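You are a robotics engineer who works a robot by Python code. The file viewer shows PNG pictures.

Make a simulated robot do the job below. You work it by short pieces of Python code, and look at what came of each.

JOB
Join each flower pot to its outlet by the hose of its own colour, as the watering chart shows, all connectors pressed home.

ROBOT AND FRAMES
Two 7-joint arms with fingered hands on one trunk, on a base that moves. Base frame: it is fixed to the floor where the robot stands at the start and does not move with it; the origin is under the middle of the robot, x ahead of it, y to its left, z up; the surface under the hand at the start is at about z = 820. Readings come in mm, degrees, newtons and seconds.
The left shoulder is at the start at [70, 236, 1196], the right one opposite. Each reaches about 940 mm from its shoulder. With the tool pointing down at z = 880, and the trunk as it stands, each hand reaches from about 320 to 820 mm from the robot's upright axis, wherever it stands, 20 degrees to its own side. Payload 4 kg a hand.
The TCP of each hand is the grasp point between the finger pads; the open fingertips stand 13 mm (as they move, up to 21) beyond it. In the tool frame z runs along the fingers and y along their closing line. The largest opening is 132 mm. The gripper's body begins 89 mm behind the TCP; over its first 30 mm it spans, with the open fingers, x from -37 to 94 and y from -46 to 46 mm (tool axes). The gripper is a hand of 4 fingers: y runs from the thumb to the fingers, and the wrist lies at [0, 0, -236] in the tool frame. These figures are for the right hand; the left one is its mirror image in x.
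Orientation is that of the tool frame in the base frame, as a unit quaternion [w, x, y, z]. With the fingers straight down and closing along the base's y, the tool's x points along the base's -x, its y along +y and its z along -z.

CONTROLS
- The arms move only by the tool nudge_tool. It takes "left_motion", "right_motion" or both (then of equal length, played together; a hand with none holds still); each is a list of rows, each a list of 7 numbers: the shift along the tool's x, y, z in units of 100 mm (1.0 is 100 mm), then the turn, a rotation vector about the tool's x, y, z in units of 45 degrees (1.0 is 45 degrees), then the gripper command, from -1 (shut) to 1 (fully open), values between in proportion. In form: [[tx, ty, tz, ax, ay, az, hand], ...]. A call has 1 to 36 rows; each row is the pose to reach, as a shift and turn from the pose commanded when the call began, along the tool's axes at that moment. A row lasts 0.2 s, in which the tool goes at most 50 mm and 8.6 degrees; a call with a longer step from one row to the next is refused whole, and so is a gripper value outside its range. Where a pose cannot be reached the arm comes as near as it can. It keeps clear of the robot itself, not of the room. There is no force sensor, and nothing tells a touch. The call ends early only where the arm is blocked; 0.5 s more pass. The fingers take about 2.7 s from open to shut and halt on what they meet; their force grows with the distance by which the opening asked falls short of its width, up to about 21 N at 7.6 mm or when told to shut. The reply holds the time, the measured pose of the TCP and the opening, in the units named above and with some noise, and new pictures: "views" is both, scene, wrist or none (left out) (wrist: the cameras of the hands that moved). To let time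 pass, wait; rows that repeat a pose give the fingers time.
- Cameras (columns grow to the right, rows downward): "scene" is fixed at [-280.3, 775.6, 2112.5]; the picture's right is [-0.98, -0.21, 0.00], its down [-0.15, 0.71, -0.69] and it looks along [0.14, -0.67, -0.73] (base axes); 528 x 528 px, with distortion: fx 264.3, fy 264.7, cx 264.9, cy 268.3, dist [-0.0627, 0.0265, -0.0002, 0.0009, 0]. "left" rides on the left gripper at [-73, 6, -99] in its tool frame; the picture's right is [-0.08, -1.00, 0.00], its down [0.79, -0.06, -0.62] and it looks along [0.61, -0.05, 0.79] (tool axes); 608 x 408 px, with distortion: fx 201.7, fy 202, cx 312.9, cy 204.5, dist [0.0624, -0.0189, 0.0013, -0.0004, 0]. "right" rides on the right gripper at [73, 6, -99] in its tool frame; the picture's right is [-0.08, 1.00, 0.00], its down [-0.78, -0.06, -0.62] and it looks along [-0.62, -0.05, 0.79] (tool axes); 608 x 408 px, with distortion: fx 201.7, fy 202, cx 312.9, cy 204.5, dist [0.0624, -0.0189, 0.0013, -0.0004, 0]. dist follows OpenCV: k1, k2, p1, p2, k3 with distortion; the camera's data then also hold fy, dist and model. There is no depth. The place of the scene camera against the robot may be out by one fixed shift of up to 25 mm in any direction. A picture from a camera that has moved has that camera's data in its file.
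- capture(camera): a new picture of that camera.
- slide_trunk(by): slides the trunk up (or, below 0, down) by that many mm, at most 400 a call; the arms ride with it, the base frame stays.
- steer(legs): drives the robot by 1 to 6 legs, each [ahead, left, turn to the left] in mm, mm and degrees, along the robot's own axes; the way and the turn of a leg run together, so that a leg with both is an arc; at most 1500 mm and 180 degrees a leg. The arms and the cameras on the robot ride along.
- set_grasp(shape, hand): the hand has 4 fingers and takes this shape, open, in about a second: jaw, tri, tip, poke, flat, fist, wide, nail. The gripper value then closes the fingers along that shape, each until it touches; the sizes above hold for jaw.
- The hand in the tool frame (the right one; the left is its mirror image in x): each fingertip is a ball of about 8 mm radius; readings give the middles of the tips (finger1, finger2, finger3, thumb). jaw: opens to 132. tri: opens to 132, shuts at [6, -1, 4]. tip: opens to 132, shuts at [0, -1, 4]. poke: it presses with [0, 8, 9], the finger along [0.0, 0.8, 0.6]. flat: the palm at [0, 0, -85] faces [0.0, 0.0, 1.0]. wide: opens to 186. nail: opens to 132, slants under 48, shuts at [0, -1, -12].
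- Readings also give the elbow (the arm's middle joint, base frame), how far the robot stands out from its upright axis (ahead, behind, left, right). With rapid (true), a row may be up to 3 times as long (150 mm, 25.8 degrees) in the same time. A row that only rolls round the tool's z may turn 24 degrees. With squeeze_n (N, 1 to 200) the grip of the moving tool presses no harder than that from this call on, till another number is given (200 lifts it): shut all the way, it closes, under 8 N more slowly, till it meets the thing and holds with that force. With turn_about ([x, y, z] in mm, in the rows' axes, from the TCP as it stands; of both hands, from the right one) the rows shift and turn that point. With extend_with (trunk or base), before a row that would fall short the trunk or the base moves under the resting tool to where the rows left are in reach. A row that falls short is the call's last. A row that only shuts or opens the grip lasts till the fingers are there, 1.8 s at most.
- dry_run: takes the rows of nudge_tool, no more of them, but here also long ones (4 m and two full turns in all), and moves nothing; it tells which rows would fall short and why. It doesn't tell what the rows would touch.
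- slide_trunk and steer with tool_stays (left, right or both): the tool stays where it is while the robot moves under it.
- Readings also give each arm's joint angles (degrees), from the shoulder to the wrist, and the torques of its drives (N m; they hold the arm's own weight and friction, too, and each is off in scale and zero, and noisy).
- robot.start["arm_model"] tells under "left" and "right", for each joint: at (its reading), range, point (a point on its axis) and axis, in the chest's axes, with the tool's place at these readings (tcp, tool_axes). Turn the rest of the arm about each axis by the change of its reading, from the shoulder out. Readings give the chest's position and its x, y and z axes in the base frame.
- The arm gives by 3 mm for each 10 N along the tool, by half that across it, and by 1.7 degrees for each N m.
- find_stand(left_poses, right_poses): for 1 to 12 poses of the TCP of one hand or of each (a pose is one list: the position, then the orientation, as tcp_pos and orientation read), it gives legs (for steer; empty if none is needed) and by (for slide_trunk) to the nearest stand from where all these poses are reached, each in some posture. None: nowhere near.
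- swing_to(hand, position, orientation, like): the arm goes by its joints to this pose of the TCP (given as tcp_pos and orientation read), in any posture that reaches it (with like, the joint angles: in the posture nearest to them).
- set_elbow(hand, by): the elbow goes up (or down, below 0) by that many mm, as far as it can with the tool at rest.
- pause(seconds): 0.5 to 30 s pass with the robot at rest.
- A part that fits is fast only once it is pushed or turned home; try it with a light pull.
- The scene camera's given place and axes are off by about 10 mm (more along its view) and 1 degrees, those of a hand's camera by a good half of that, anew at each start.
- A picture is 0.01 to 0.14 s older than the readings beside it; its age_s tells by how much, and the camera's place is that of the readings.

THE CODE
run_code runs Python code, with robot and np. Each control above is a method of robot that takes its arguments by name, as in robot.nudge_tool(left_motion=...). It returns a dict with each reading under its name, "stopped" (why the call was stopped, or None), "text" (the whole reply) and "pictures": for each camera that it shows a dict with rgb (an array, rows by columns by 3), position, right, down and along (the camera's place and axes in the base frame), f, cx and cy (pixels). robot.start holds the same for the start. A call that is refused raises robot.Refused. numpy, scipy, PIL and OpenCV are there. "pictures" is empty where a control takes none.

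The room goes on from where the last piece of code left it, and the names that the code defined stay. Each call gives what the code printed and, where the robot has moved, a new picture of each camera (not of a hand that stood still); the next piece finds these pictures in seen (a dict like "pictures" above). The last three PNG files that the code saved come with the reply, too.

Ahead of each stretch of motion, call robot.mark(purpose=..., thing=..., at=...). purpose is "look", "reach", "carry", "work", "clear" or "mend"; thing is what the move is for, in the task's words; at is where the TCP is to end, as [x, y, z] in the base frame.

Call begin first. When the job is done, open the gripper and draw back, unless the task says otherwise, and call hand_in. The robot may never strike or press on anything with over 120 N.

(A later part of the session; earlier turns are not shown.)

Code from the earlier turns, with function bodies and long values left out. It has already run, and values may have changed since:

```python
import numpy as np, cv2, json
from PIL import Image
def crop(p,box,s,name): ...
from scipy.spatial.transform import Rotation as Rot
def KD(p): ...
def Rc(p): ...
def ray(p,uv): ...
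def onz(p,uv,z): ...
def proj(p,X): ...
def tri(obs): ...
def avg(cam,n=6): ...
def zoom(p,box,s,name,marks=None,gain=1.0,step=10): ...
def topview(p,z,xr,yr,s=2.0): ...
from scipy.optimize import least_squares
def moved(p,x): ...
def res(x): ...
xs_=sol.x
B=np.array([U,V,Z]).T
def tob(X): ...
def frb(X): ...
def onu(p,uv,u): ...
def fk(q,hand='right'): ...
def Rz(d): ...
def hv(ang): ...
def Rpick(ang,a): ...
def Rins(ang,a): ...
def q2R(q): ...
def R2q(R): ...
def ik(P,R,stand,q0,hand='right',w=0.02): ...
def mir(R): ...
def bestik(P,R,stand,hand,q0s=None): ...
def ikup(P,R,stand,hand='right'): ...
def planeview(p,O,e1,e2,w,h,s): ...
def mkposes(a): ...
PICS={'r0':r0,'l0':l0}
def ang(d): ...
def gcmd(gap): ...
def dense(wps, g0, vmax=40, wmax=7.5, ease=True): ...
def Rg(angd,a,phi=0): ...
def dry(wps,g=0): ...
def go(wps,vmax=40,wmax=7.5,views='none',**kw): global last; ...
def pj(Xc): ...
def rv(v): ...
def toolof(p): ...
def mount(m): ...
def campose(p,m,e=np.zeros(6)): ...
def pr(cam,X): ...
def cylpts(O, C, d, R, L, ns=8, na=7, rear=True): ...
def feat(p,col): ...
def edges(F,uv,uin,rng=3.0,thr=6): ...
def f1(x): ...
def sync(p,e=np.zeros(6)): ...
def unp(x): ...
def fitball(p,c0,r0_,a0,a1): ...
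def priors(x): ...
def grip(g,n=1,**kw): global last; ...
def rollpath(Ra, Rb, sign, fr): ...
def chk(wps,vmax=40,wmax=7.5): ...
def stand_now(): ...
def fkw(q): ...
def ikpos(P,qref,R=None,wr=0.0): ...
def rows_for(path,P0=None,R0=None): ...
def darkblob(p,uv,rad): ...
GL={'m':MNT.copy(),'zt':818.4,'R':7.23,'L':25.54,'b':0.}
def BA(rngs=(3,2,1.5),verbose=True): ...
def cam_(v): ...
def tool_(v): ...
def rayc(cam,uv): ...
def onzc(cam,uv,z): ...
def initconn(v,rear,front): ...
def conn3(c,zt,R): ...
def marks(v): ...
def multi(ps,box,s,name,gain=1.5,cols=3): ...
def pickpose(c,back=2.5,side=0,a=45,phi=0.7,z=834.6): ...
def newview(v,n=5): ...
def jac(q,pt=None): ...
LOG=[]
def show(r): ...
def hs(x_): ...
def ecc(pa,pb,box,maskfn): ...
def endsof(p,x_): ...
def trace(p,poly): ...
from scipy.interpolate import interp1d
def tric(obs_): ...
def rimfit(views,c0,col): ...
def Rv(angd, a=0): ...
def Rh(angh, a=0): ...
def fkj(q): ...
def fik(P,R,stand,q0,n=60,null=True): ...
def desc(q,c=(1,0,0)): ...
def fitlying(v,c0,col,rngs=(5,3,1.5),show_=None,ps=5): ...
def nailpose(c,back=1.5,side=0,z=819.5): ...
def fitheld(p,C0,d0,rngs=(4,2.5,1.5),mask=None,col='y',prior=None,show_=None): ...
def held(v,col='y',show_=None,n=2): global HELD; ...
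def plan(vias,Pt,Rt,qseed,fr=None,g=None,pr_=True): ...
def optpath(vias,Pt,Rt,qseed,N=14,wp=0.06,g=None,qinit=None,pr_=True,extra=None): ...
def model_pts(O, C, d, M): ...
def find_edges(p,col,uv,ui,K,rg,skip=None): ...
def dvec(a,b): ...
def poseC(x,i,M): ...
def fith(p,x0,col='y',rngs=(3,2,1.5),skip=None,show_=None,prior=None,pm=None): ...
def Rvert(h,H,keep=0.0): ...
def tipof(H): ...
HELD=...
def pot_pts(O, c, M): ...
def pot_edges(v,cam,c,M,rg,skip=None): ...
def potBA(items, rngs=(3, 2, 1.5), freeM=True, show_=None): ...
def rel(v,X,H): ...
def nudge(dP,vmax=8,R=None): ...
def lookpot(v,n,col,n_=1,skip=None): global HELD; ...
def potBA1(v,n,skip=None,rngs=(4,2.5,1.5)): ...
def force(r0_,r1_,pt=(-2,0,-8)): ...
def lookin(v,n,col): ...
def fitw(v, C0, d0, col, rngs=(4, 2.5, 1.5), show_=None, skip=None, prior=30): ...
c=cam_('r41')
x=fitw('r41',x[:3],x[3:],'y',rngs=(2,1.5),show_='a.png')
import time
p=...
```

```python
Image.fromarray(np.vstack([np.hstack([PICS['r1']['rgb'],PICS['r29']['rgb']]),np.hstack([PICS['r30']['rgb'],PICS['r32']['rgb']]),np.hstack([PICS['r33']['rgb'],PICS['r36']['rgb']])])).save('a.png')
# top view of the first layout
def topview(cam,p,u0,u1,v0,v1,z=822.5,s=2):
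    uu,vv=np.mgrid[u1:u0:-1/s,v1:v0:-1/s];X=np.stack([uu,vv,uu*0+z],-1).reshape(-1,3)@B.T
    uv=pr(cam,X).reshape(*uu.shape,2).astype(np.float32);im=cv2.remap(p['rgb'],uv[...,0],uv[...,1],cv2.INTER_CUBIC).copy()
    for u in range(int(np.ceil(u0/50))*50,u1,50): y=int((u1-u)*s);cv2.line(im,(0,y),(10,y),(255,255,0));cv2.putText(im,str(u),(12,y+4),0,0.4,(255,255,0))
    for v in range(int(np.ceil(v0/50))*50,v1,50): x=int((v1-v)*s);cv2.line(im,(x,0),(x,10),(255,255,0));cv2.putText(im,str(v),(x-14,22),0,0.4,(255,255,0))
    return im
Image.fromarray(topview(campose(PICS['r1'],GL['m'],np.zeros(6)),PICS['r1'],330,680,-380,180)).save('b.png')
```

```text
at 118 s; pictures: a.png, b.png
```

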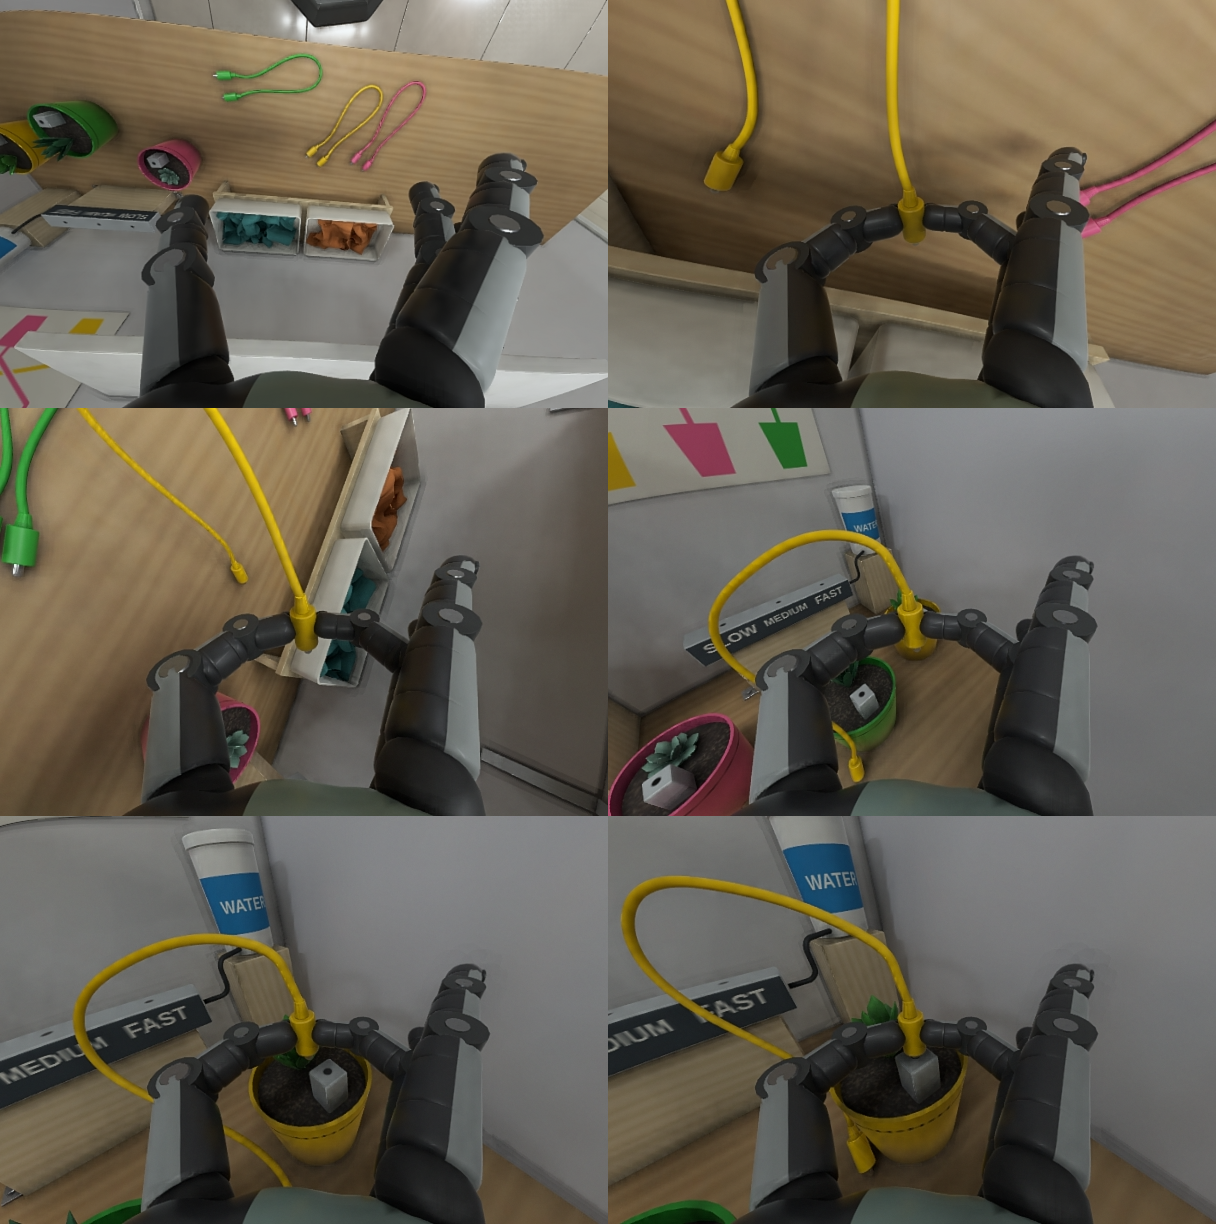

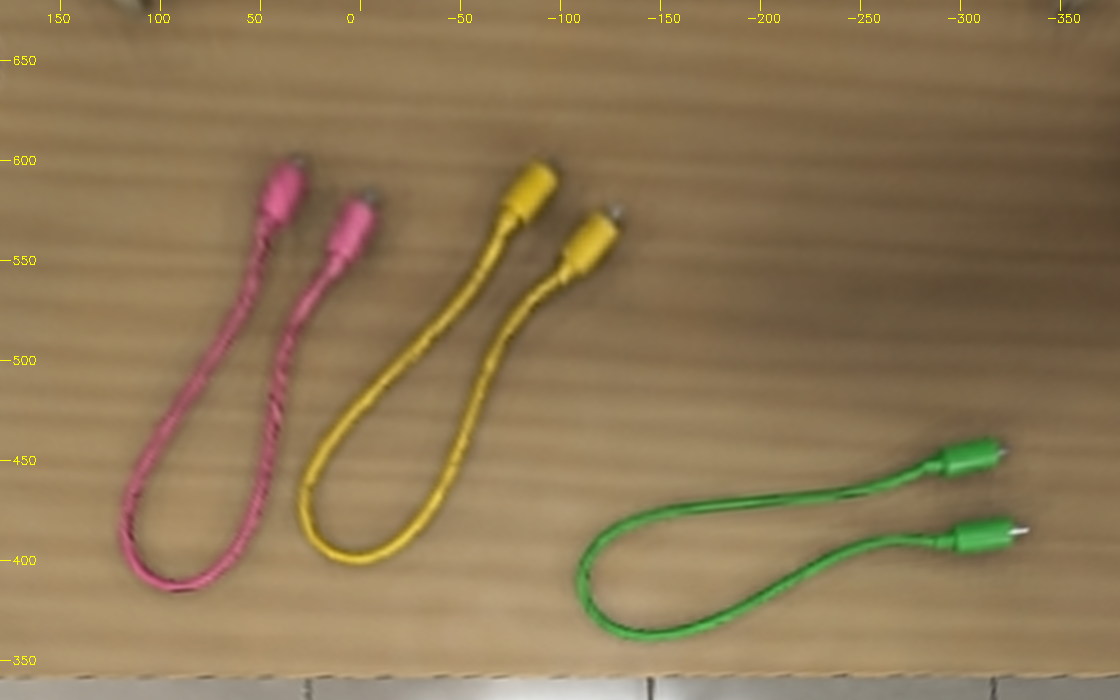

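```python
from scipy.interpolate import splprep,splev
from scipy.optimize import minimize
from scipy import ndimage as ndi
def tv2b(px): px=np.array(px,float);return np.c_[680-px[:,1]/2,180-px[:,0]/2]
TR={'y':dict(A=[(542,172),(516,210)],B=[(604,222),(577,260)],H=[(507,226),(492,256),(468,292),(430,334),(390,372),(350,412),(320,456),(303,500),(315,541),(355,558),(400,541),(435,502),(460,450),(478,400),(497,352),(520,313),(545,288),(565,274)]),
    'p':dict(A=[(294,170),(274,214)],B=[(362,205),(340,250)],H=[(267,232),(258,265),(243,305),(218,350),(190,392),(162,435),(138,480),(126,528),(140,570),(178,587),(222,570),(252,528),(267,475),(276,420),(283,365),(296,320),(315,286),(331,266)]),
    'g':dict(A=[(1010,533),(959,537)],B=[(997,452),(947,461)],H=[(940,541),(900,540),(860,546),(820,565),(780,590),(740,613),(695,630),(650,637),(605,625),(582,585),(598,545),(640,521),(690,510),(750,503),(810,498),(860,490),(900,478),(930,466)])}
def restshape(col,flip=False,N=32):
    t=TR[col];H=tv2b(t['H']);A_,B_=tv2b(t['A']),tv2b(t['B'])
    if flip: H=H[::-1];A_,B_=B_,A_
    tck,_=splprep(H.T,s=len(H)*0.25);f=np.array(splev(np.linspace(0,1,600),tck)).T;s=np.r_[0,np.cumsum(np.linalg.norm(np.diff(f,axis=0),axis=1))]
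    P=interp1d(s,f,axis=0)(np.linspace(0,s[-1],N+1));d=np.diff(P,axis=0)
    a=np.unwrap(np.r_[np.arctan2(*(A_[1]-A_[0])[::-1]),np.arctan2(d[:,1],d[:,0]),np.arctan2(*(B_[0]-B_[1])[::-1])])
    return dict(ds=s[-1]/N,k=np.diff(a),N=N)
for c_ in 'ypg':
    r=restshape(c_);print(c_,r['ds']*32,np.degrees(r['k']).round(),np.degrees(r['k'].sum()))
zoom(PICS['r32'],(200,300,300,400),9,'a.png',gain=1.6)
zoom(avg('scene',6),(120,215,180,265),16,'b.png',gain=1.5,step=5)
```

```text
y 401.57603934213506 [  9.  -6.  -5.  -4.  -3.  -2.  -1.   0.   1.   2.   3.   6.  10.  15.
  19.  28.  30.  25.  22.  15.  10.   8.   6.   5.   2.  -0.  -2.  -4.
  -5.  -7.  -9. -10.  20.] 178.9855488788578
p 398.17793731797263 [11. -5. -4. -4. -3. -2. -1. -1.  0.  1.  3.  7. 12. 15. 20. 27. 26. 27.
 21. 14. 10.  9.  8.  5.  2. -1. -2. -4. -5. -6. -8. -9. 13.] 178.3904594699256
g 398.3433689271046 [-12.  11.  10.   8.   6.   3.   1.  -1.  -3.  -5.  -6.  -8.  -9. -14.
 -25. -25. -26. -31. -21. -12.  -8.  -7.  -5.  -3.  -0.   1.   2.   2.
   3.   3.   4.   4. -12.] -174.28063228781292
at 118 s; pictures: a.png, b.png
```

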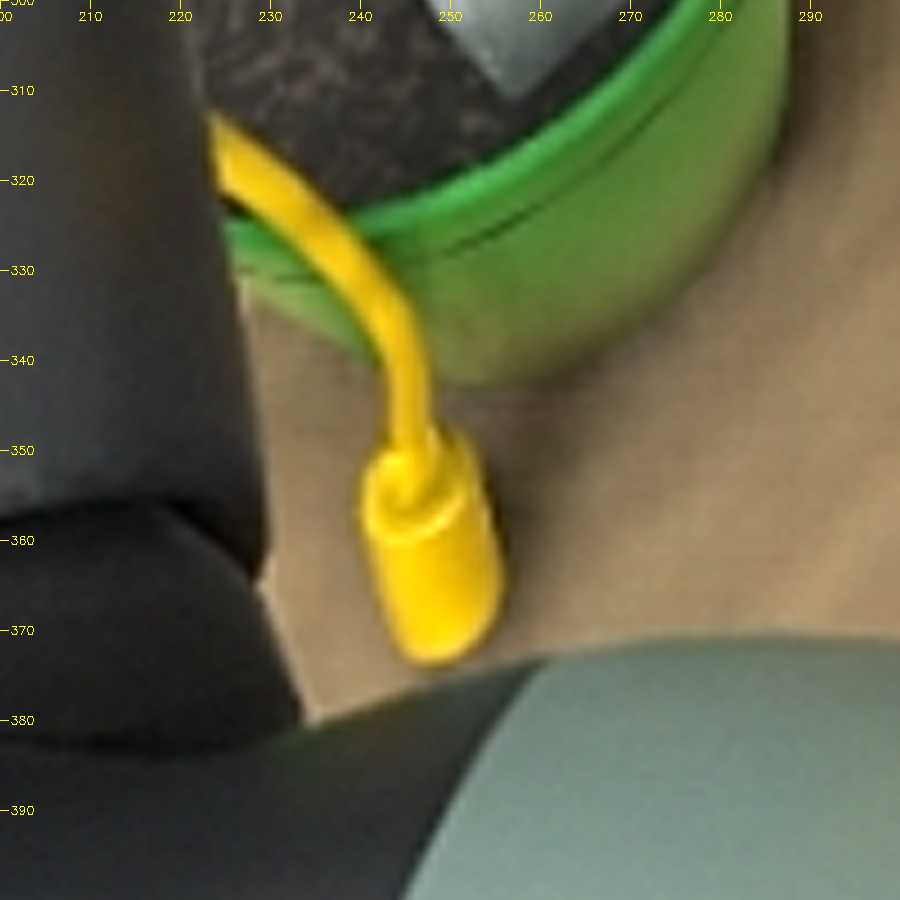

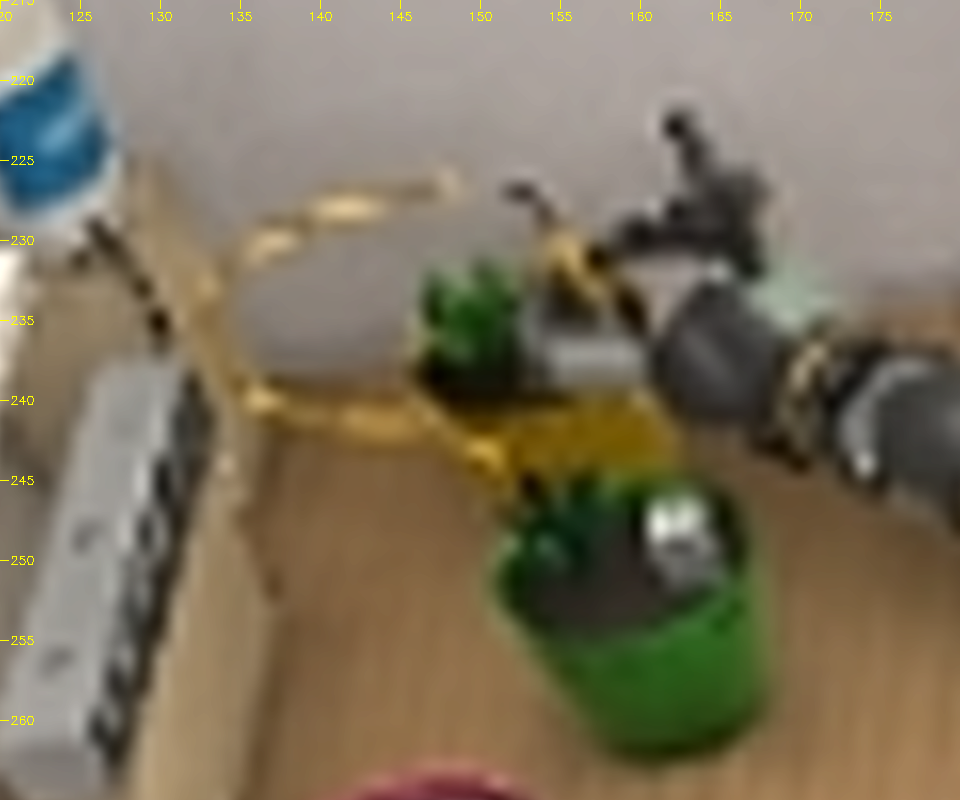

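```python
POTS={'p':(605.9,-449.6),'y':(594.7,-782.3),'g':(539.,-625.)}
SOCK={'p':(578.3,-451.7),'y':(567.1,-782.9),'g':(511.4,-626.2)}
BOXES=[((723,-732,820),(760,-496,959)),((755,-870,820),(838,-790,969)),((680,-349,820),(838,300,950))]+[((s[0]-10.5,s[1]-10.5,880),(s[0]+10.5,s[1]+10.5,924)) for s in SOCK.values()]
def sdf(X):
    D=[X[:,2]-820,X[:,1]+880,838-X[:,0]]
    for c in POTS.values():
        r=np.hypot(X[:,0]-c[0],X[:,1]-c[1]);a=(r-(40+(X[:,2]-820)*14/84.5))*0.987;b=X[:,2]-904.5
        D.append(np.hypot(np.maximum(a,0),np.maximum(b,0))+np.minimum(np.maximum(a,b),0))
    for lo,hi in BOXES:
        lo=np.array(lo);hi=np.array(hi);q=np.abs(X-(lo+hi)/2)-(hi-lo)/2;D.append(np.linalg.norm(np.maximum(q,0),axis=1)+np.minimum(q.max(1),0))
    return np.array(D)
def sdfg(X):
    n=len(X);D=sdf(np.vstack([X,X+[.01,0,0],X+[0,.01,0],X+[0,0,.01]])).reshape(-1,4,n);return D[:,0],np.moveaxis((D[:,1:]-D[:,:1])/.01,1,2)
class Rod:
    def __init__(s,col,flip=False,Lg=130,m=150,tw=0.8,N=24):
        r=restshape(col,flip,N);s.N=N;s.ds=r['ds'];s.K0=Rot.from_rotvec(np.outer(r['k'],[0,0,1])).as_matrix();s.Lg,s.m,s.tw=Lg,m,tw;s.th=np.zeros((N+1,3));s.anch=None;s.pins=[]
        s.cs=np.array([4.5,15,29,41.7]);s.rad=np.r_[np.full(N+1,2.5),3.5,7.1,7.1,2.5]
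    def base(s,C,F): s.F0=F;s.P0=C+F[:,0]*22
    def fk(s,th):
        E=s.K0@Rot.from_rotvec(th).as_matrix();R=np.empty_like(E);c=s.F0
        for i in range(len(E)): c=c@E[i];R[i]=c
        X=s.P0+np.vstack([np.zeros(3),np.cumsum(R[:-1,:,0]*s.ds,0)]);return np.vstack([X,X[-1]+np.outer(s.cs,R[-1,:,0])]),R
    def en(s,x):
        th=x.reshape(-1,3);X,R=s.fk(th);N=s.N;k=s.Lg**3/s.ds*np.array([s.tw,1,1]);w=np.r_[np.full(N+1,s.ds),0,s.m/2,s.m/2,0]
        E=0.5*(k*th**2).sum()+(w*(X[:,2]-900)).sum();G=np.zeros_like(X);G[:,2]=w
        D,Ng=sdfg(X);pen=np.maximum(0,s.rad-D);pen[:,:1]=0;kc=150;E+=0.5*kc*(pen**2).sum();G-=kc*(pen[...,None]*Ng).sum(0);s.Fn=kc*pen;s.Ng=Ng
        if s.anch is not None:
            X0,Fn,Nn,mu=s.anch;d=(X-X0)[None];d=d-(d*Nn).sum(-1,keepdims=True)*Nn;l=np.sqrt((d**2).sum(-1)+0.05**2);E+=(mu*Fn*l).sum();G+=((mu*Fn/l)[...,None]*d).sum(0)
        for i,p,kk in s.pins: d=X[i]-p;E+=0.5*(kk*d*d).sum();G[i]+=kk*d
        cF=np.cumsum(G[::-1],0)[::-1];cM=np.cumsum(np.cross(X,G)[::-1],0)[::-1];T=cM[1:N+2]-np.cross(X[:N+1],cF[1:N+2]);Tl=np.einsum('nij,ni->nj',R,T)
        a=np.linalg.norm(th,axis=1,keepdims=True)+1e-9;c1=np.cross(th,Tl);g=Tl+(1-np.cos(a))/a**2*c1+(a-np.sin(a))/a**3*np.cross(th,c1)
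        return E/1e3,(k*th+g).ravel()/1e3
    def solve(s,it=400):
        r=minimize(s.en,s.th.ravel(),jac=True,method='L-BFGS-B',options=dict(maxiter=it,maxcor=30,ftol=1e-13,gtol=1e-4));s.th=r.x.reshape(-1,3);s.en(r.x);s.X,s.R=s.fk(s.th);return s
    def fric(s,mu,n=1,it=150):
        for i in range(n): s.anch=(s.X.copy(),s.Fn.copy(),s.Ng.copy(),mu);s.solve(it)
        s.anch=None;return s
    def end(s): d=s.R[-1,:,0];return np.r_[s.X[s.N]+d*22,np.degrees(np.arctan2(d[1],d[0])),np.degrees(np.arcsin(d[2]))]
def heldframe(v,tw=0,H=None):
    H=HELD if H is None else H;P,R=tool_(v);e1=-dvec(*H[3:]);e3=np.array([0,0,-1.]);e3-=e1*(e3@e1);e3/=np.linalg.norm(e3);F=np.array([e1,np.cross(e3,e1),e3]).T@Rot.from_euler('x',tw,degrees=True).as_matrix()
    return tob(P+R@H[:3]),B.T@R@F
print(np.linalg.det(B))
c=cam_('r32');o,d=rayc(c,(248,362))
for D in (260,290,320): print(tob(o+d*D));
x32=fitw('r32',tob(o+d*290),(-120,-75),'y',rngs=(3,2,1.5),show_='a.png')
t0=time.time()
for Lg,m in ((110,100),(130,150),(150,200),(180,200),(150,400)):
    r=Rod('y',Lg=Lg,m=m);r.base(*heldframe('r32'));r.solve();print(Lg,m,r.end(),time.time()-t0)
```

```text
0.9999999999999999
[ 457.98 -585.21  907.91]
[ 469.77 -583.66  880.36]
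[ 481.56 -582.11  852.82]
free [ 476.54 -581.14  869.82 -112.6   -82.83] sd [ 2.41  0.35  5.79 11.65  1.62] [ 4 10  2  0  0  4] rms 1.24
110 100 [ 472.16 -617.48  840.84 -170.42  -69.9 ] 0.26625609397888184
130 150 [ 481.56 -622.94  905.06 -163.92  -66.96] 0.44469261169433594
150 200 [ 496.98 -624.84  962.81 -154.23  -72.79] 0.4838852882385254
180 200 [ 463.84 -633.97 1039.89 -144.2   -77.35] 0.51224684715271
150 400 [ 492.11 -586.94  890.4  -153.27  -77.85] 0.6064894199371338
at 118 s; pictures: a.png
```

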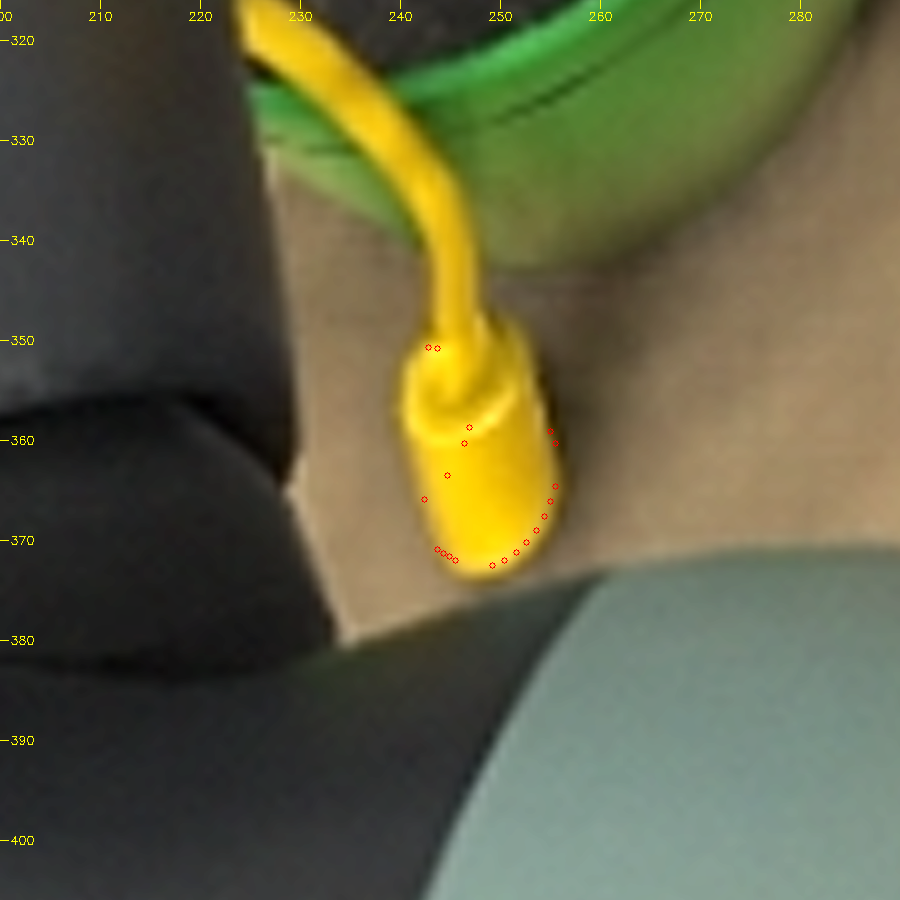

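```python
HP={'r32':[(297,167),(272,137),(227,127),(172,140),(127,172),(105,212),(114,247),(142,275),(227,316),(242,334)],
'r33':[(297,174),(270,139),(210,122),(140,136),(92,174),(82,214),(105,254),(150,282),(235,319),(270,344),(285,367)],
'r41':[(295,172),(277,137),(235,111),(150,76),(65,60),(22,75),(15,102),(35,150),(90,192),(180,237),(236,297)]}
def cres(r,v):
    uv=pr(cam_(v),r.X[:r.N+1]@B.T);a=uv[:-1];d=np.diff(uv,axis=0);o=[]
    for q in np.array(HP[v],float):
        t=np.clip(((q-a)*d).sum(1)/(d*d).sum(1),0,1);e=q-a-t[:,None]*d;i=np.argmin((e*e).sum(1));o.append(np.sign(d[i,0]*e[i,1]-d[i,1]*e[i,0])*np.linalg.norm(e[i]))
    return np.array(o)
RD={v:Rod('y',Lg=140,m=300) for v in ('r32','r41')}
E41=np.array([586,-729.9,843.]);d41=np.array([np.cos(np.radians(171))*.545,np.sin(np.radians(171))*.545,-.839])
def f(x,pr_=False):
    o=[]
    for v,r in RD.items():
        r.Lg,r.m,r.tw=x[0],np.exp(x[1]),np.exp(x[2]);r.base(*heldframe(v,x[3]))
        r.pins=[(r.N+4,E41+d41*19.7,np.array([30,30,0]))] if v=='r41' else []
        r.solve(800);e=r.end();o+=[cres(r,v)/4]
        o+=[(e[:3]-[477,-581,870])/[6,5,10],[(e[4]+82)/6]] if v=='r32' else [[(e[3]%360-171)/8,(e[4]+57)/4]]
        if pr_: print(v,e,cres(r,v),r.Fn.sum(1),[kk*(r.X[i]-p) for i,p,kk in r.pins])
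    return np.concatenate(o+[[x[2]/1.0,x[3]/25]])
x0=np.array([140,np.log(300),0,0.]);sc=np.array([3,.08,.1,3])
def J(x): f0=f(x);return np.array([(f(x+np.eye(4)[i]*sc[i])-f0)/sc[i] for i in range(4)]).T
t0=time.time();s=least_squares(f,x0,jac=J,x_scale=sc,max_nfev=15);XR=s.x;print(XR[0],np.exp(XR[1:3]),XR[3],s.cost,time.time()-t0);f(XR,True)
ims=[]
for v,r in RD.items():
    im=PICS[v]['rgb'].copy()
    for q in pr(cam_(v),r.X@B.T): cv2.circle(im,tuple(q.round().astype(int).tolist()),2,(255,0,0),-1)
    ims.append(im)
Image.fromarray(np.hstack(ims)).save('a.png');print(RD['r41'].X.round())
```

```text
152.88491584522058 [784.83   1.15] -15.332776551554293 314.05480731556304 2.0478475093841553
r32 [ 497.93 -586.54  841.16 -151.01  -81.84] [ 11.09  20.85  15.22   0.37 -15.12 -33.15 -13.28  -1.81  -7.7   -5.23] [126.5    0.     0.     0.     0.    52.09   0.     0.     0.     0.
   0.     0.  ] []
r41 [ 581.85 -722.89  837.14 -134.72  -66.64] [  3.7   12.47   4.9   -8.58 -24.3    9.06  35.16  20.59 -15.61 -51.24
 -32.29] [517.07   0.     0.     0.     0.     0.     0.     0.     0.     0.
   0.     0.  ] [array([28.64, -6.73, -0.  ])]
[[ 568. -787.  962.]
 [ 571. -782.  978.]
 [ 574. -774.  992.]
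 [ 577. -764. 1005.]
 [ 581. -752. 1016.]
 [ 585. -739. 1026.]
 [ 589. -725. 1034.]
 [ 594. -710. 1041.]
 [ 600. -696. 1045.]
 [ 607. -681. 1048.]
 [ 616. -666. 1047.]
 [ 625. -654. 1042.]
 [ 634. -646. 1030.]
 [ 639. -645. 1014.]
 [ 639. -650.  998.]
 [ 635. -657.  983.]
 [ 630. -665.  969.]
 [ 624. -674.  957.]
 [ 617. -683.  944.]
 [ 610. -692.  932.]
 [ 603. -700.  919.]
 [ 597. -707.  905.]
 [ 592. -712.  890.]
 [ 589. -716.  874.]
 [ 588. -717.  857.]
 [ 587. -718.  853.]
 [ 584. -721.  844.]
 [ 580. -725.  831.]
 [ 576. -728.  819.]]
at 118 s; pictures: a.png
```

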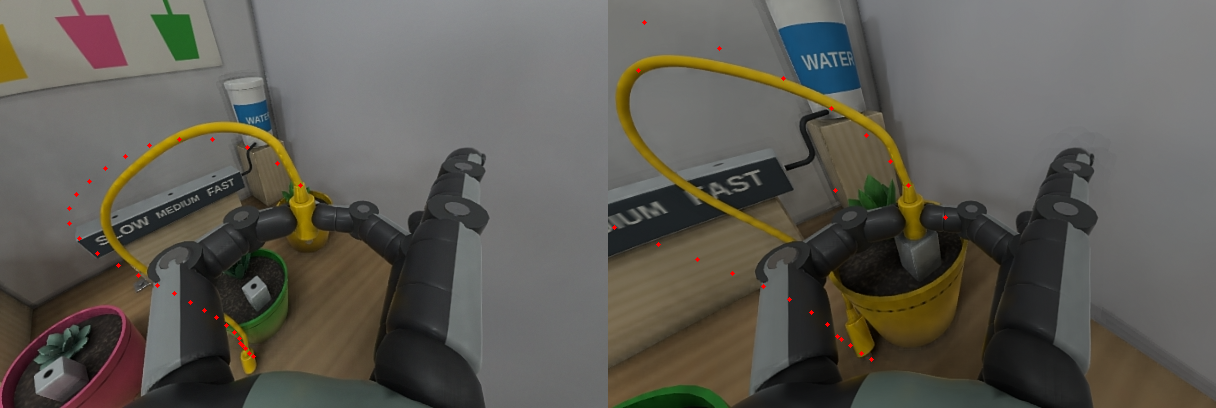

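```python
res=[]
t0=time.time()
for Lg in (70,85,100,115,130):
  for m in (20,60,150):
    for tw in (-50,-25,0,25):
        for r in RD.values(): r.th[:]=0
        x=np.array([Lg,np.log(m),0,tw]);o=f(x);res.append(((o**2).sum(),Lg,m,tw,(o[:14]**2).sum(),(o[14:]**2).sum()))
print(time.time()-t0);res.sort();print(np.array(res[:12]).round())
sc0=moved(avg('scene',2),xs_)
def scray(uv): return ray(sc0,uv)
for uv in [(148,226.5),(142,228),(137,230.3),(133,233),(133.5,237),(136,240),(143,241.3),(150,243)]:
    # intersect with the hose curve of r41
    best=[]
    hp=np.array(HP['r41'],float);cu=interp1d(np.arange(len(hp)),hp,axis=0,kind='cubic')(np.linspace(0,len(hp)-1,120))
    es=[tric([('r41',q),(sc0,uv)]) for q in cu];e=np.array([a[1][0] for a in es])
    print(uv,[(tob(es[i][0]).round(),e[i],cu[i].round()) for i in range(1,119) if e[i]<=e[i-1] and e[i]<e[i+1]])
```

```text
22.90249800682068
[[1284.  130.  150.   25.  480.  804.]
 [1572.  130.   60.   25.  827.  745.]
 [1907.  130.   20.   25. 1101.  806.]
 [2336.  130.  150.    0.  980. 1356.]
 [2710.  130.   60.    0. 1352. 1358.]
 [3343.  130.  150.  -25. 2864.  479.]
 [3499.  130.   20.    0. 1881. 1617.]
 [3867.  115.  150.   25.  241. 3626.]
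 [4036.  115.   20.   25.  464. 3572.]
 [4270.  115.   20.    0. 1211. 3059.]
 [4617.  100.   20.   25. 1909. 2708.]
 [4742.  100.  150.   25. 2077. 2665.]]
(148, 226.5) [(array([ 599., -770., 1004.]), np.float64(0.2), array([222., 105.])), (array([ 598., -764., 1008.]), np.float64(0.3), array([209.,  99.]))]
(142, 228) [(array([ 665., -830.,  955.]), np.float64(0.2), array([282., 144.])), (array([ 628., -729., 1027.]), np.float64(0.2), array([87., 61.]))]
(137, 230.3) [(array([ 718., -862.,  917.]), np.float64(0.4), array([289., 157.])), (array([ 694., -811.,  968.]), np.float64(11.5), array([253., 120.])), (array([ 657., -706., 1029.]), np.float64(0.2), array([33., 67.]))]
(133, 233) [(array([ 766., -890.,  876.]), np.float64(0.9), array([294., 168.])), (array([ 729., -818.,  954.]), np.float64(20.6), array([253., 120.])), (array([ 682., -688., 1024.]), np.float64(0.3), array([15., 87.]))]
(133.5, 237) [(array([ 686., -677.,  999.]), np.float64(0.0), array([ 27., 136.]))]
(136, 240) [(array([ 680., -681.,  969.]), np.float64(0.3), array([ 71., 181.]))]
(143, 241.3) [(array([ 658., -775.,  941.]), np.float64(51.2), array([261., 124.])), (array([ 651., -711.,  926.]), np.float64(0.2), array([164., 228.]))]
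(150, 243) [(array([ 617., -733.,  885.]), np.float64(0.6), array([226., 275.]))]
at 118 s; pictures: none, as the robot has not moved
```

```python
P41=np.array([(599,-767,1006),(628,-729,1027),(657,-706,1029),(682,-688,1024),(686,-677,999),(680,-681,969),(651,-711,926),(617,-733,885)],float)
KR=restshape('y',False,24)['k']
def d3(r,Pp):
    a=r.X[:r.N];d=np.diff(r.X[:r.N+1],axis=0);o=[]
    for q in Pp:
        t=np.clip(((q-a)*d).sum(1)/(d*d).sum(1),0,1);e=q-a-t[:,None]*d;o.append(e[np.argmin((e*e).sum(1))])
    return np.array(o)
def f(x,pr_=False):
    o=[]
    for v,r in RD.items():
        r.Lg,r.m,r.tw=x[0],np.exp(x[1]),np.exp(x[2]);r.base(*heldframe(v,x[3]))
        k=KR*x[4];k[0]+=np.radians(x[5]);k[1]+=np.radians(x[5]);k[-1]+=np.radians(x[6]);r.K0=Rot.from_rotvec(np.outer(k,[0,0,1])).as_matrix()
        r.pins=[(r.N+4,E41+d41*19.7,np.array([30,30,0]))] if v=='r41' else []
        r.solve(1500);e=r.end();o+=[cres(r,v)/5]
        o+=[(e[:3]-[477,-581,870])/[8,8,12],[(e[4]+82)/8]] if v=='r32' else [[((e[3]-171+180)%360-180)/12,(e[4]+57)/5],d3(r,P41).ravel()/8]
        if pr_: print(v,e,cres(r,v),r.Fn.sum(1),[kk*(r.X[i]-p) for i,p,kk in r.pins])
    return np.concatenate(o+[[x[2]/1.0,x[3]/30,(x[4]-1)/0.3,x[5]/15,x[6]/15]])
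sc=np.array([3,.1,.1,3,.03,2,2])
def J(x): f0=f(x);return np.array([(f(x+np.eye(7)[i]*sc[i])-f0)/sc[i] for i in range(7)]).T
out=[]
for x0 in ([130,np.log(150),0,25,1,0,0],[150,np.log(200),0,20,.7,10,0],[120,np.log(60),0,20,.8,10,0]):
    for r in RD.values(): r.th[:]=0
    s=least_squares(f,np.array(x0,float),jac=J,x_scale=sc,max_nfev=20);out.append((s.cost,s.x));print(s.x[0],np.exp(s.x[1:3]),s.x[3:],s.cost)
XR=min(out,key=lambda a:a[0])[1];f(XR,True)
ims=[]
for v,r in RD.items():
    im=PICS[v]['rgb'].copy()
    for q in pr(cam_(v),r.X@B.T): cv2.circle(im,tuple(q.round().astype(int).tolist()),2,(255,0,0),-1)
    ims.append(im)
Image.fromarray(np.hstack(ims)).save('a.png')
```

```text
153.4825562644203 [2903.74   19.74] [-7.33  1.25  2.08 10.27] 140.58910743733597
156.44404979774998 [8418.48    2.33] [ 11.24   1.07  -2.05 -27.15] 509.7114074285766
119.81424204578944 [60.16  1.  ] [17.57  0.81 10.38 -0.16] 587.001003967955
r32 [ 479.46 -603.19  830.09 -144.93  -63.03] [12.97 27.38 28.75 23.62 18.59  4.16 -8.62 -0.86 -1.83  4.74] [1982.46    0.      0.      0.      0.     76.06    0.      0.      0.
    0.      0.      0.  ] []
r41 [ 587.47 -725.45  825.78 -159.41  -42.94] [  5.51  19.44  18.73  19.07  19.72   5.39 -17.26  -7.75  -7.67 -20.98
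 -17.2 ] [2433.26    0.      0.      0.      0.      0.      0.      0.      0.
    0.      0.      0.  ] [array([-42.69, -69.01,  -0.  ])]
at 118 s; pictures: a.png
```

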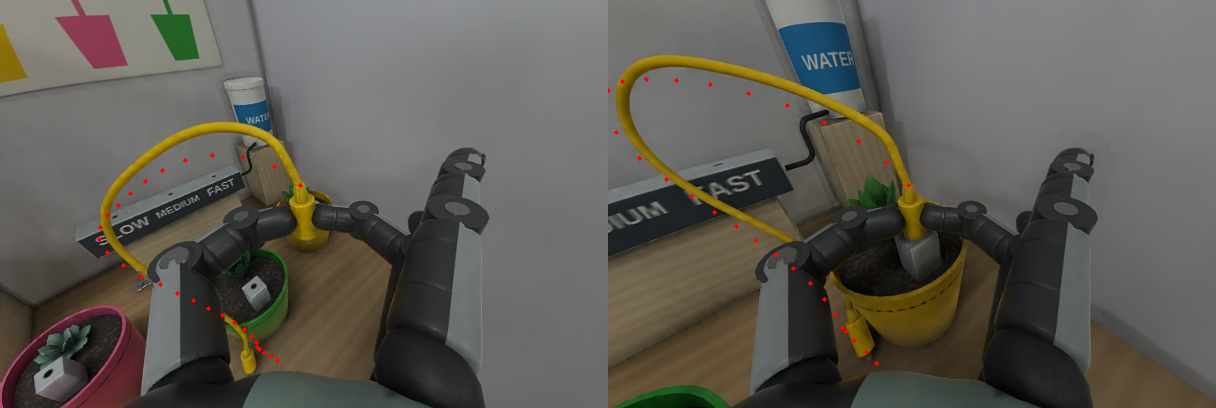

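```python
ims=[np.clip(PICS[v]['rgb'][:,:400].astype(float)*1.3,0,255).astype(np.uint8) for v in ('r33','r34','r35','r36','r37','r39')]
Image.fromarray(np.vstack([np.hstack(ims[:3]),np.hstack(ims[3:])])).save('a.png')
ims=[np.clip(PICS[v]['rgb'].astype(float)*1.2,0,255).astype(np.uint8) for v in ('r7','r14','r19','r20','r21','r23')]
Image.fromarray(np.vstack([np.hstack(ims[:2]),np.hstack(ims[2:4]),np.hstack(ims[4:])])).save('b.png')
print([(l['t'],tob(l['right_tcp_pos']).round().tolist()) for l in LOG[-16:]])
```

```text
[(80.6, [614.0, -107.0, 817.0]), (81.5, [614.0, -108.0, 816.0]), (82.2, [615.0, -108.0, 817.0]), (84.3, [585.0, -123.0, 865.0]), (88.5, [536.0, -291.0, 1008.0]), (91.2, [536.0, -290.0, 1008.0]), (99.2, [534.0, -290.0, 1010.0]), (106.5, [435.0, -661.0, 1066.0]), (110.6, [573.0, -776.0, 973.0]), (111.7, [571.0, -790.0, 957.0]), (112.4, [572.0, -789.0, 952.0]), (114.0, [572.0, -790.0, 948.0]), (114.8, [572.0, -790.0, 944.0]), (115.9, [573.0, -789.0, 940.0]), (116.5, [573.0, -789.0, 940.0]), (117.8, [572.0, -792.0, 941.0])]
at 118 s; pictures: a.png, b.png
```

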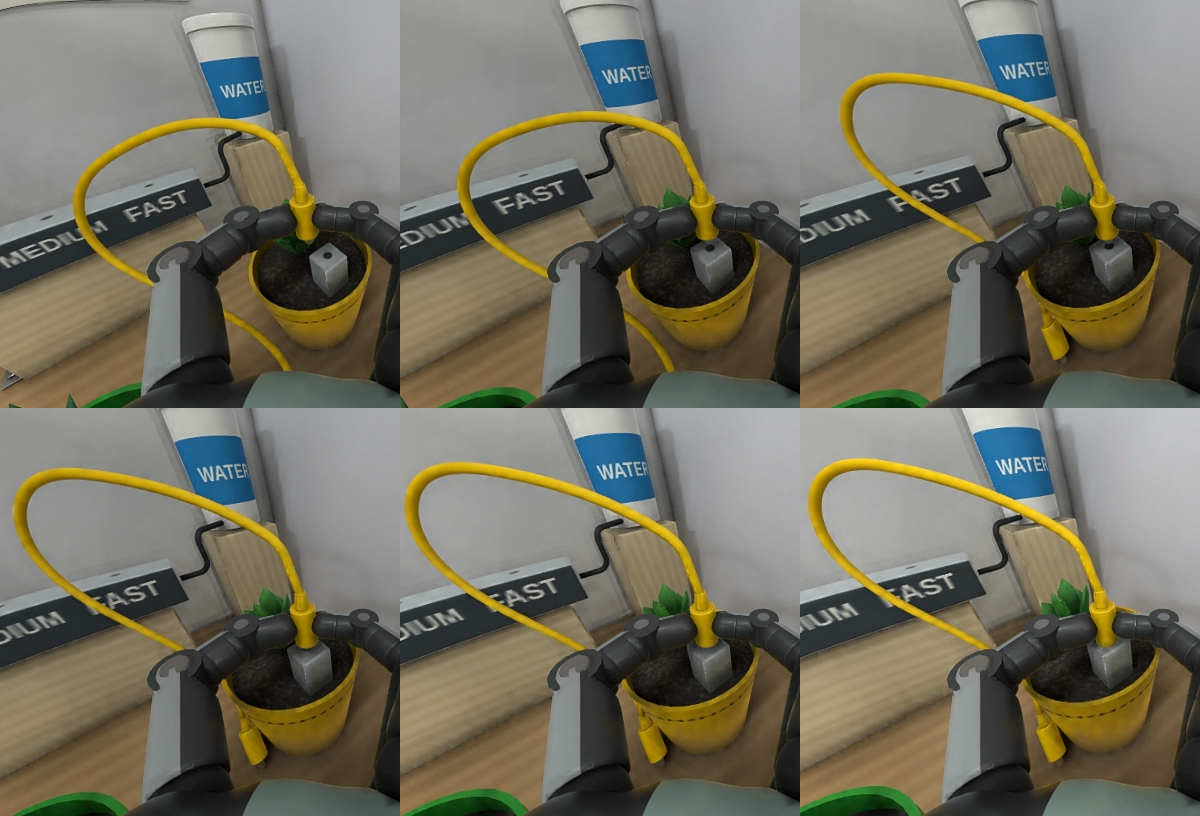

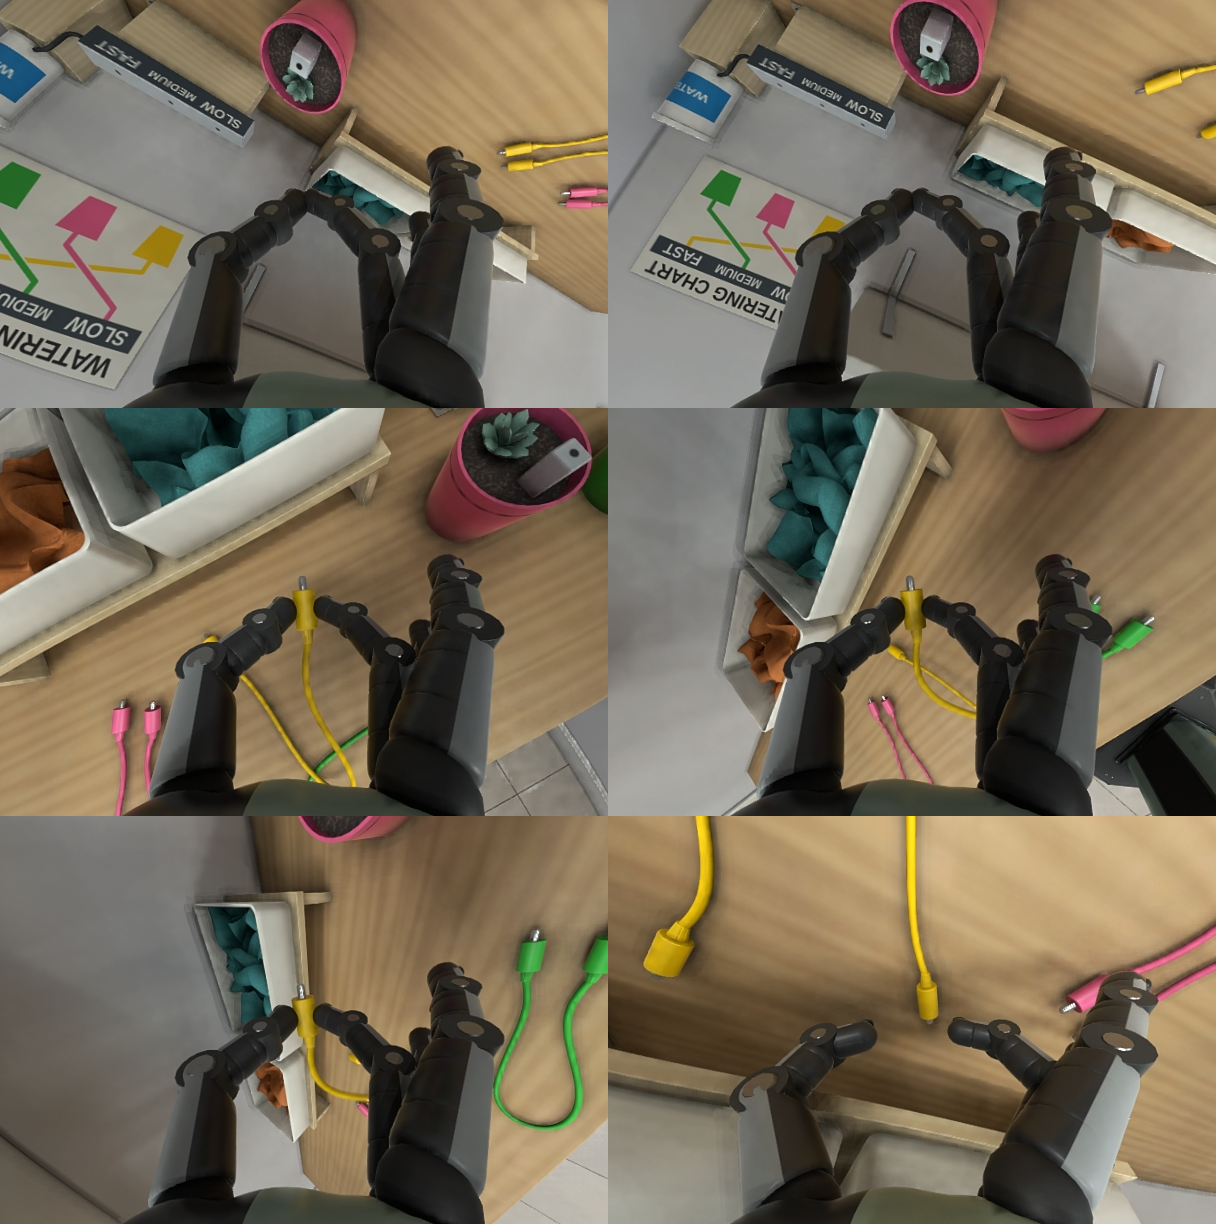

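```python
def en2(s,x):
    th=x.reshape(-1,3);X,R=s.fk(th);N=s.N;k=s.Lc**2/s.ds*np.array([s.tw,1,1]);w=np.r_[np.full(N+1,s.ds*s.wh/400),0,.5,.5,0]
    E=0.5*(k*th**2).sum()+(w*(X[:,2]-900)).sum();G=np.zeros_like(X);G[:,2]=w
    D,Ng=sdfg(X);pen=np.maximum(0,s.rad+0.5-D);pen[:,:1]=0;kc=1.0;E+=0.5*kc*(pen**2).sum();G-=kc*(pen[...,None]*Ng).sum(0);s.Fn=kc*pen;s.Ng=Ng
    if s.anch is not None:
        X0,Fn,Nn,mu=s.anch;d=(X-X0)[None];d=d-(d*Nn).sum(-1,keepdims=True)*Nn;l=np.sqrt((d**2).sum(-1)+0.1**2);E+=(mu*Fn*l).sum();G+=((mu*Fn/l)[...,None]*d).sum(0)
    for i,p,kk in s.pins: d=X[i]-p;E+=0.5*(kk*d*d).sum();G[i]+=kk*d
    cF=np.cumsum(G[::-1],0)[::-1];cM=np.cumsum(np.cross(X,G)[::-1],0)[::-1];T=cM[1:N+2]-np.cross(X[:N+1],cF[1:N+2]);Tl=np.einsum('nij,ni->nj',R,T)
    a=np.linalg.norm(th,axis=1,keepdims=True)+1e-9;c1=np.cross(th,Tl);g=Tl+(1-np.cos(a))/a**2*c1+(a-np.sin(a))/a**3*np.cross(th,c1)
    return E,(k*th+g).ravel()
def solve2(s,it=300):
    k=np.tile(np.sqrt([s.tw,1,1]),s.N+1)*100
    def fn(y): E,g=en2(s,y/k);return E,g/k
    r=minimize(fn,s.th.ravel()*k,jac=True,method='BFGS',options=dict(maxiter=it,gtol=2e-4));s.th=(r.x/k).reshape(-1,3);s.E=en2(s,r.x/k)[0];s.X,s.R=s.fk(s.th);s.nit=r.nit;return s
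Rod.solve=solve2
NS=16;KR=restshape('y',False,NS)['k'];print(np.degrees(KR).round())
RD={v:Rod('y',N=NS) for v in ('r32','r41')}
def f(x,pr_=False):
    o=[]
    for v,r in RD.items():
        r.Lc,r.wh,r.tw=x[0],np.exp(x[1]),np.exp(x[2]);r.base(*heldframe(v,x[3]))
        k=KR*x[4];k[0]+=np.radians(x[5]);k[1]+=np.radians(x[7]);k[-1]+=np.radians(x[6]);r.K0=Rot.from_rotvec(np.outer(k,[0,0,1])).as_matrix()
        r.pins=[(r.N+4,E41+d41*19.7,np.array([.3,.3,0]))] if v=='r41' else []
        r.solve();e=r.end();o+=[cres(r,v)/5]
        o+=[(e[:3]-[477,-581,870])/[8,8,12],[(e[4]+82)/8]] if v=='r32' else [[((e[3]-171+180)%360-180)/12,(e[4]+57)/5],d3(r,P41).ravel()/8]
        if pr_: print(v,e,cres(r,v),r.Fn.sum(1),[kk*(r.X[i]-p) for i,p,kk in r.pins],r.nit)
    return np.concatenate(o+[[(x[1]+0.5)/1,x[2]/1.0,x[3]/30,(x[4]-1)/0.3,x[5]/15,x[6]/15,x[7]/15]])
sc=np.array([2,.1,.1,2,.02,1,1,1])
def J(x): f0=f(x);return np.array([(f(x+np.eye(8)[i]*sc[i])-f0)/sc[i] for i in range(8)]).T
out=[];t0=time.time()
for x0 in ([100,-.5,0,10,1,0,0,0],[80,-1,1,10,1,0,0,0]):
    for r in RD.values(): r.th[:]=0
    s=least_squares(f,np.array(x0,float),jac=J,x_scale=sc,max_nfev=15);out.append((s.cost,s.x));print(s.x[0],np.exp(s.x[1:3]),s.x[3:],s.cost,time.time()-t0)
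XR=min(out,key=lambda a:a[0])[1];f(XR,True)
def drawrod(RD):
    ims=[]
    for v,r in RD.items():
        im=PICS[v]['rgb'].copy()
        for q in pr(cam_(v),r.X@B.T): cv2.circle(im,tuple(q.round().astype(int).tolist()),2,(255,0,0),-1)
        ims.append(im)
    Image.fromarray(np.hstack(ims)).save('a.png')
drawrod(RD)
```

```text
[  6. -10.  -6.  -2.   2.   8.  21.  41.  56.  41.  21.  13.   4.  -4.
 -10. -17.  15.]
119.14271907161522 [3.03 0.75] [  5.16   0.88 -11.05 -16.22  23.07] 47.24067315719827 10.448172330856323
97.48743768079342 [1.39 0.23] [ -2.71   0.75 -10.13 -25.41  37.86] 30.522783880207 20.47455406188965
r32 [ 490.4  -597.47  842.07   49.41  -83.06] [  7.61   7.59  10.98   4.31  -6.09 -10.25   3.     8.99   0.44   5.65] [0.49 0.   0.   0.   0.   0.04 0.   0.   0.   0.   0.   0.  ] [] 41
r41 [ 585.94 -730.28  837.61  167.49  -54.43] [  0.01  -0.65  -0.61  -3.66  -5.14  -3.02   2.74   4.01  -4.28 -12.31
  -0.21] [1.41 0.   0.   0.   0.2  0.   0.   0.   0.   0.   0.   0.  ] [array([-0.19,  0.13, -0.  ])] 29
at 118 s; pictures: a.png
```

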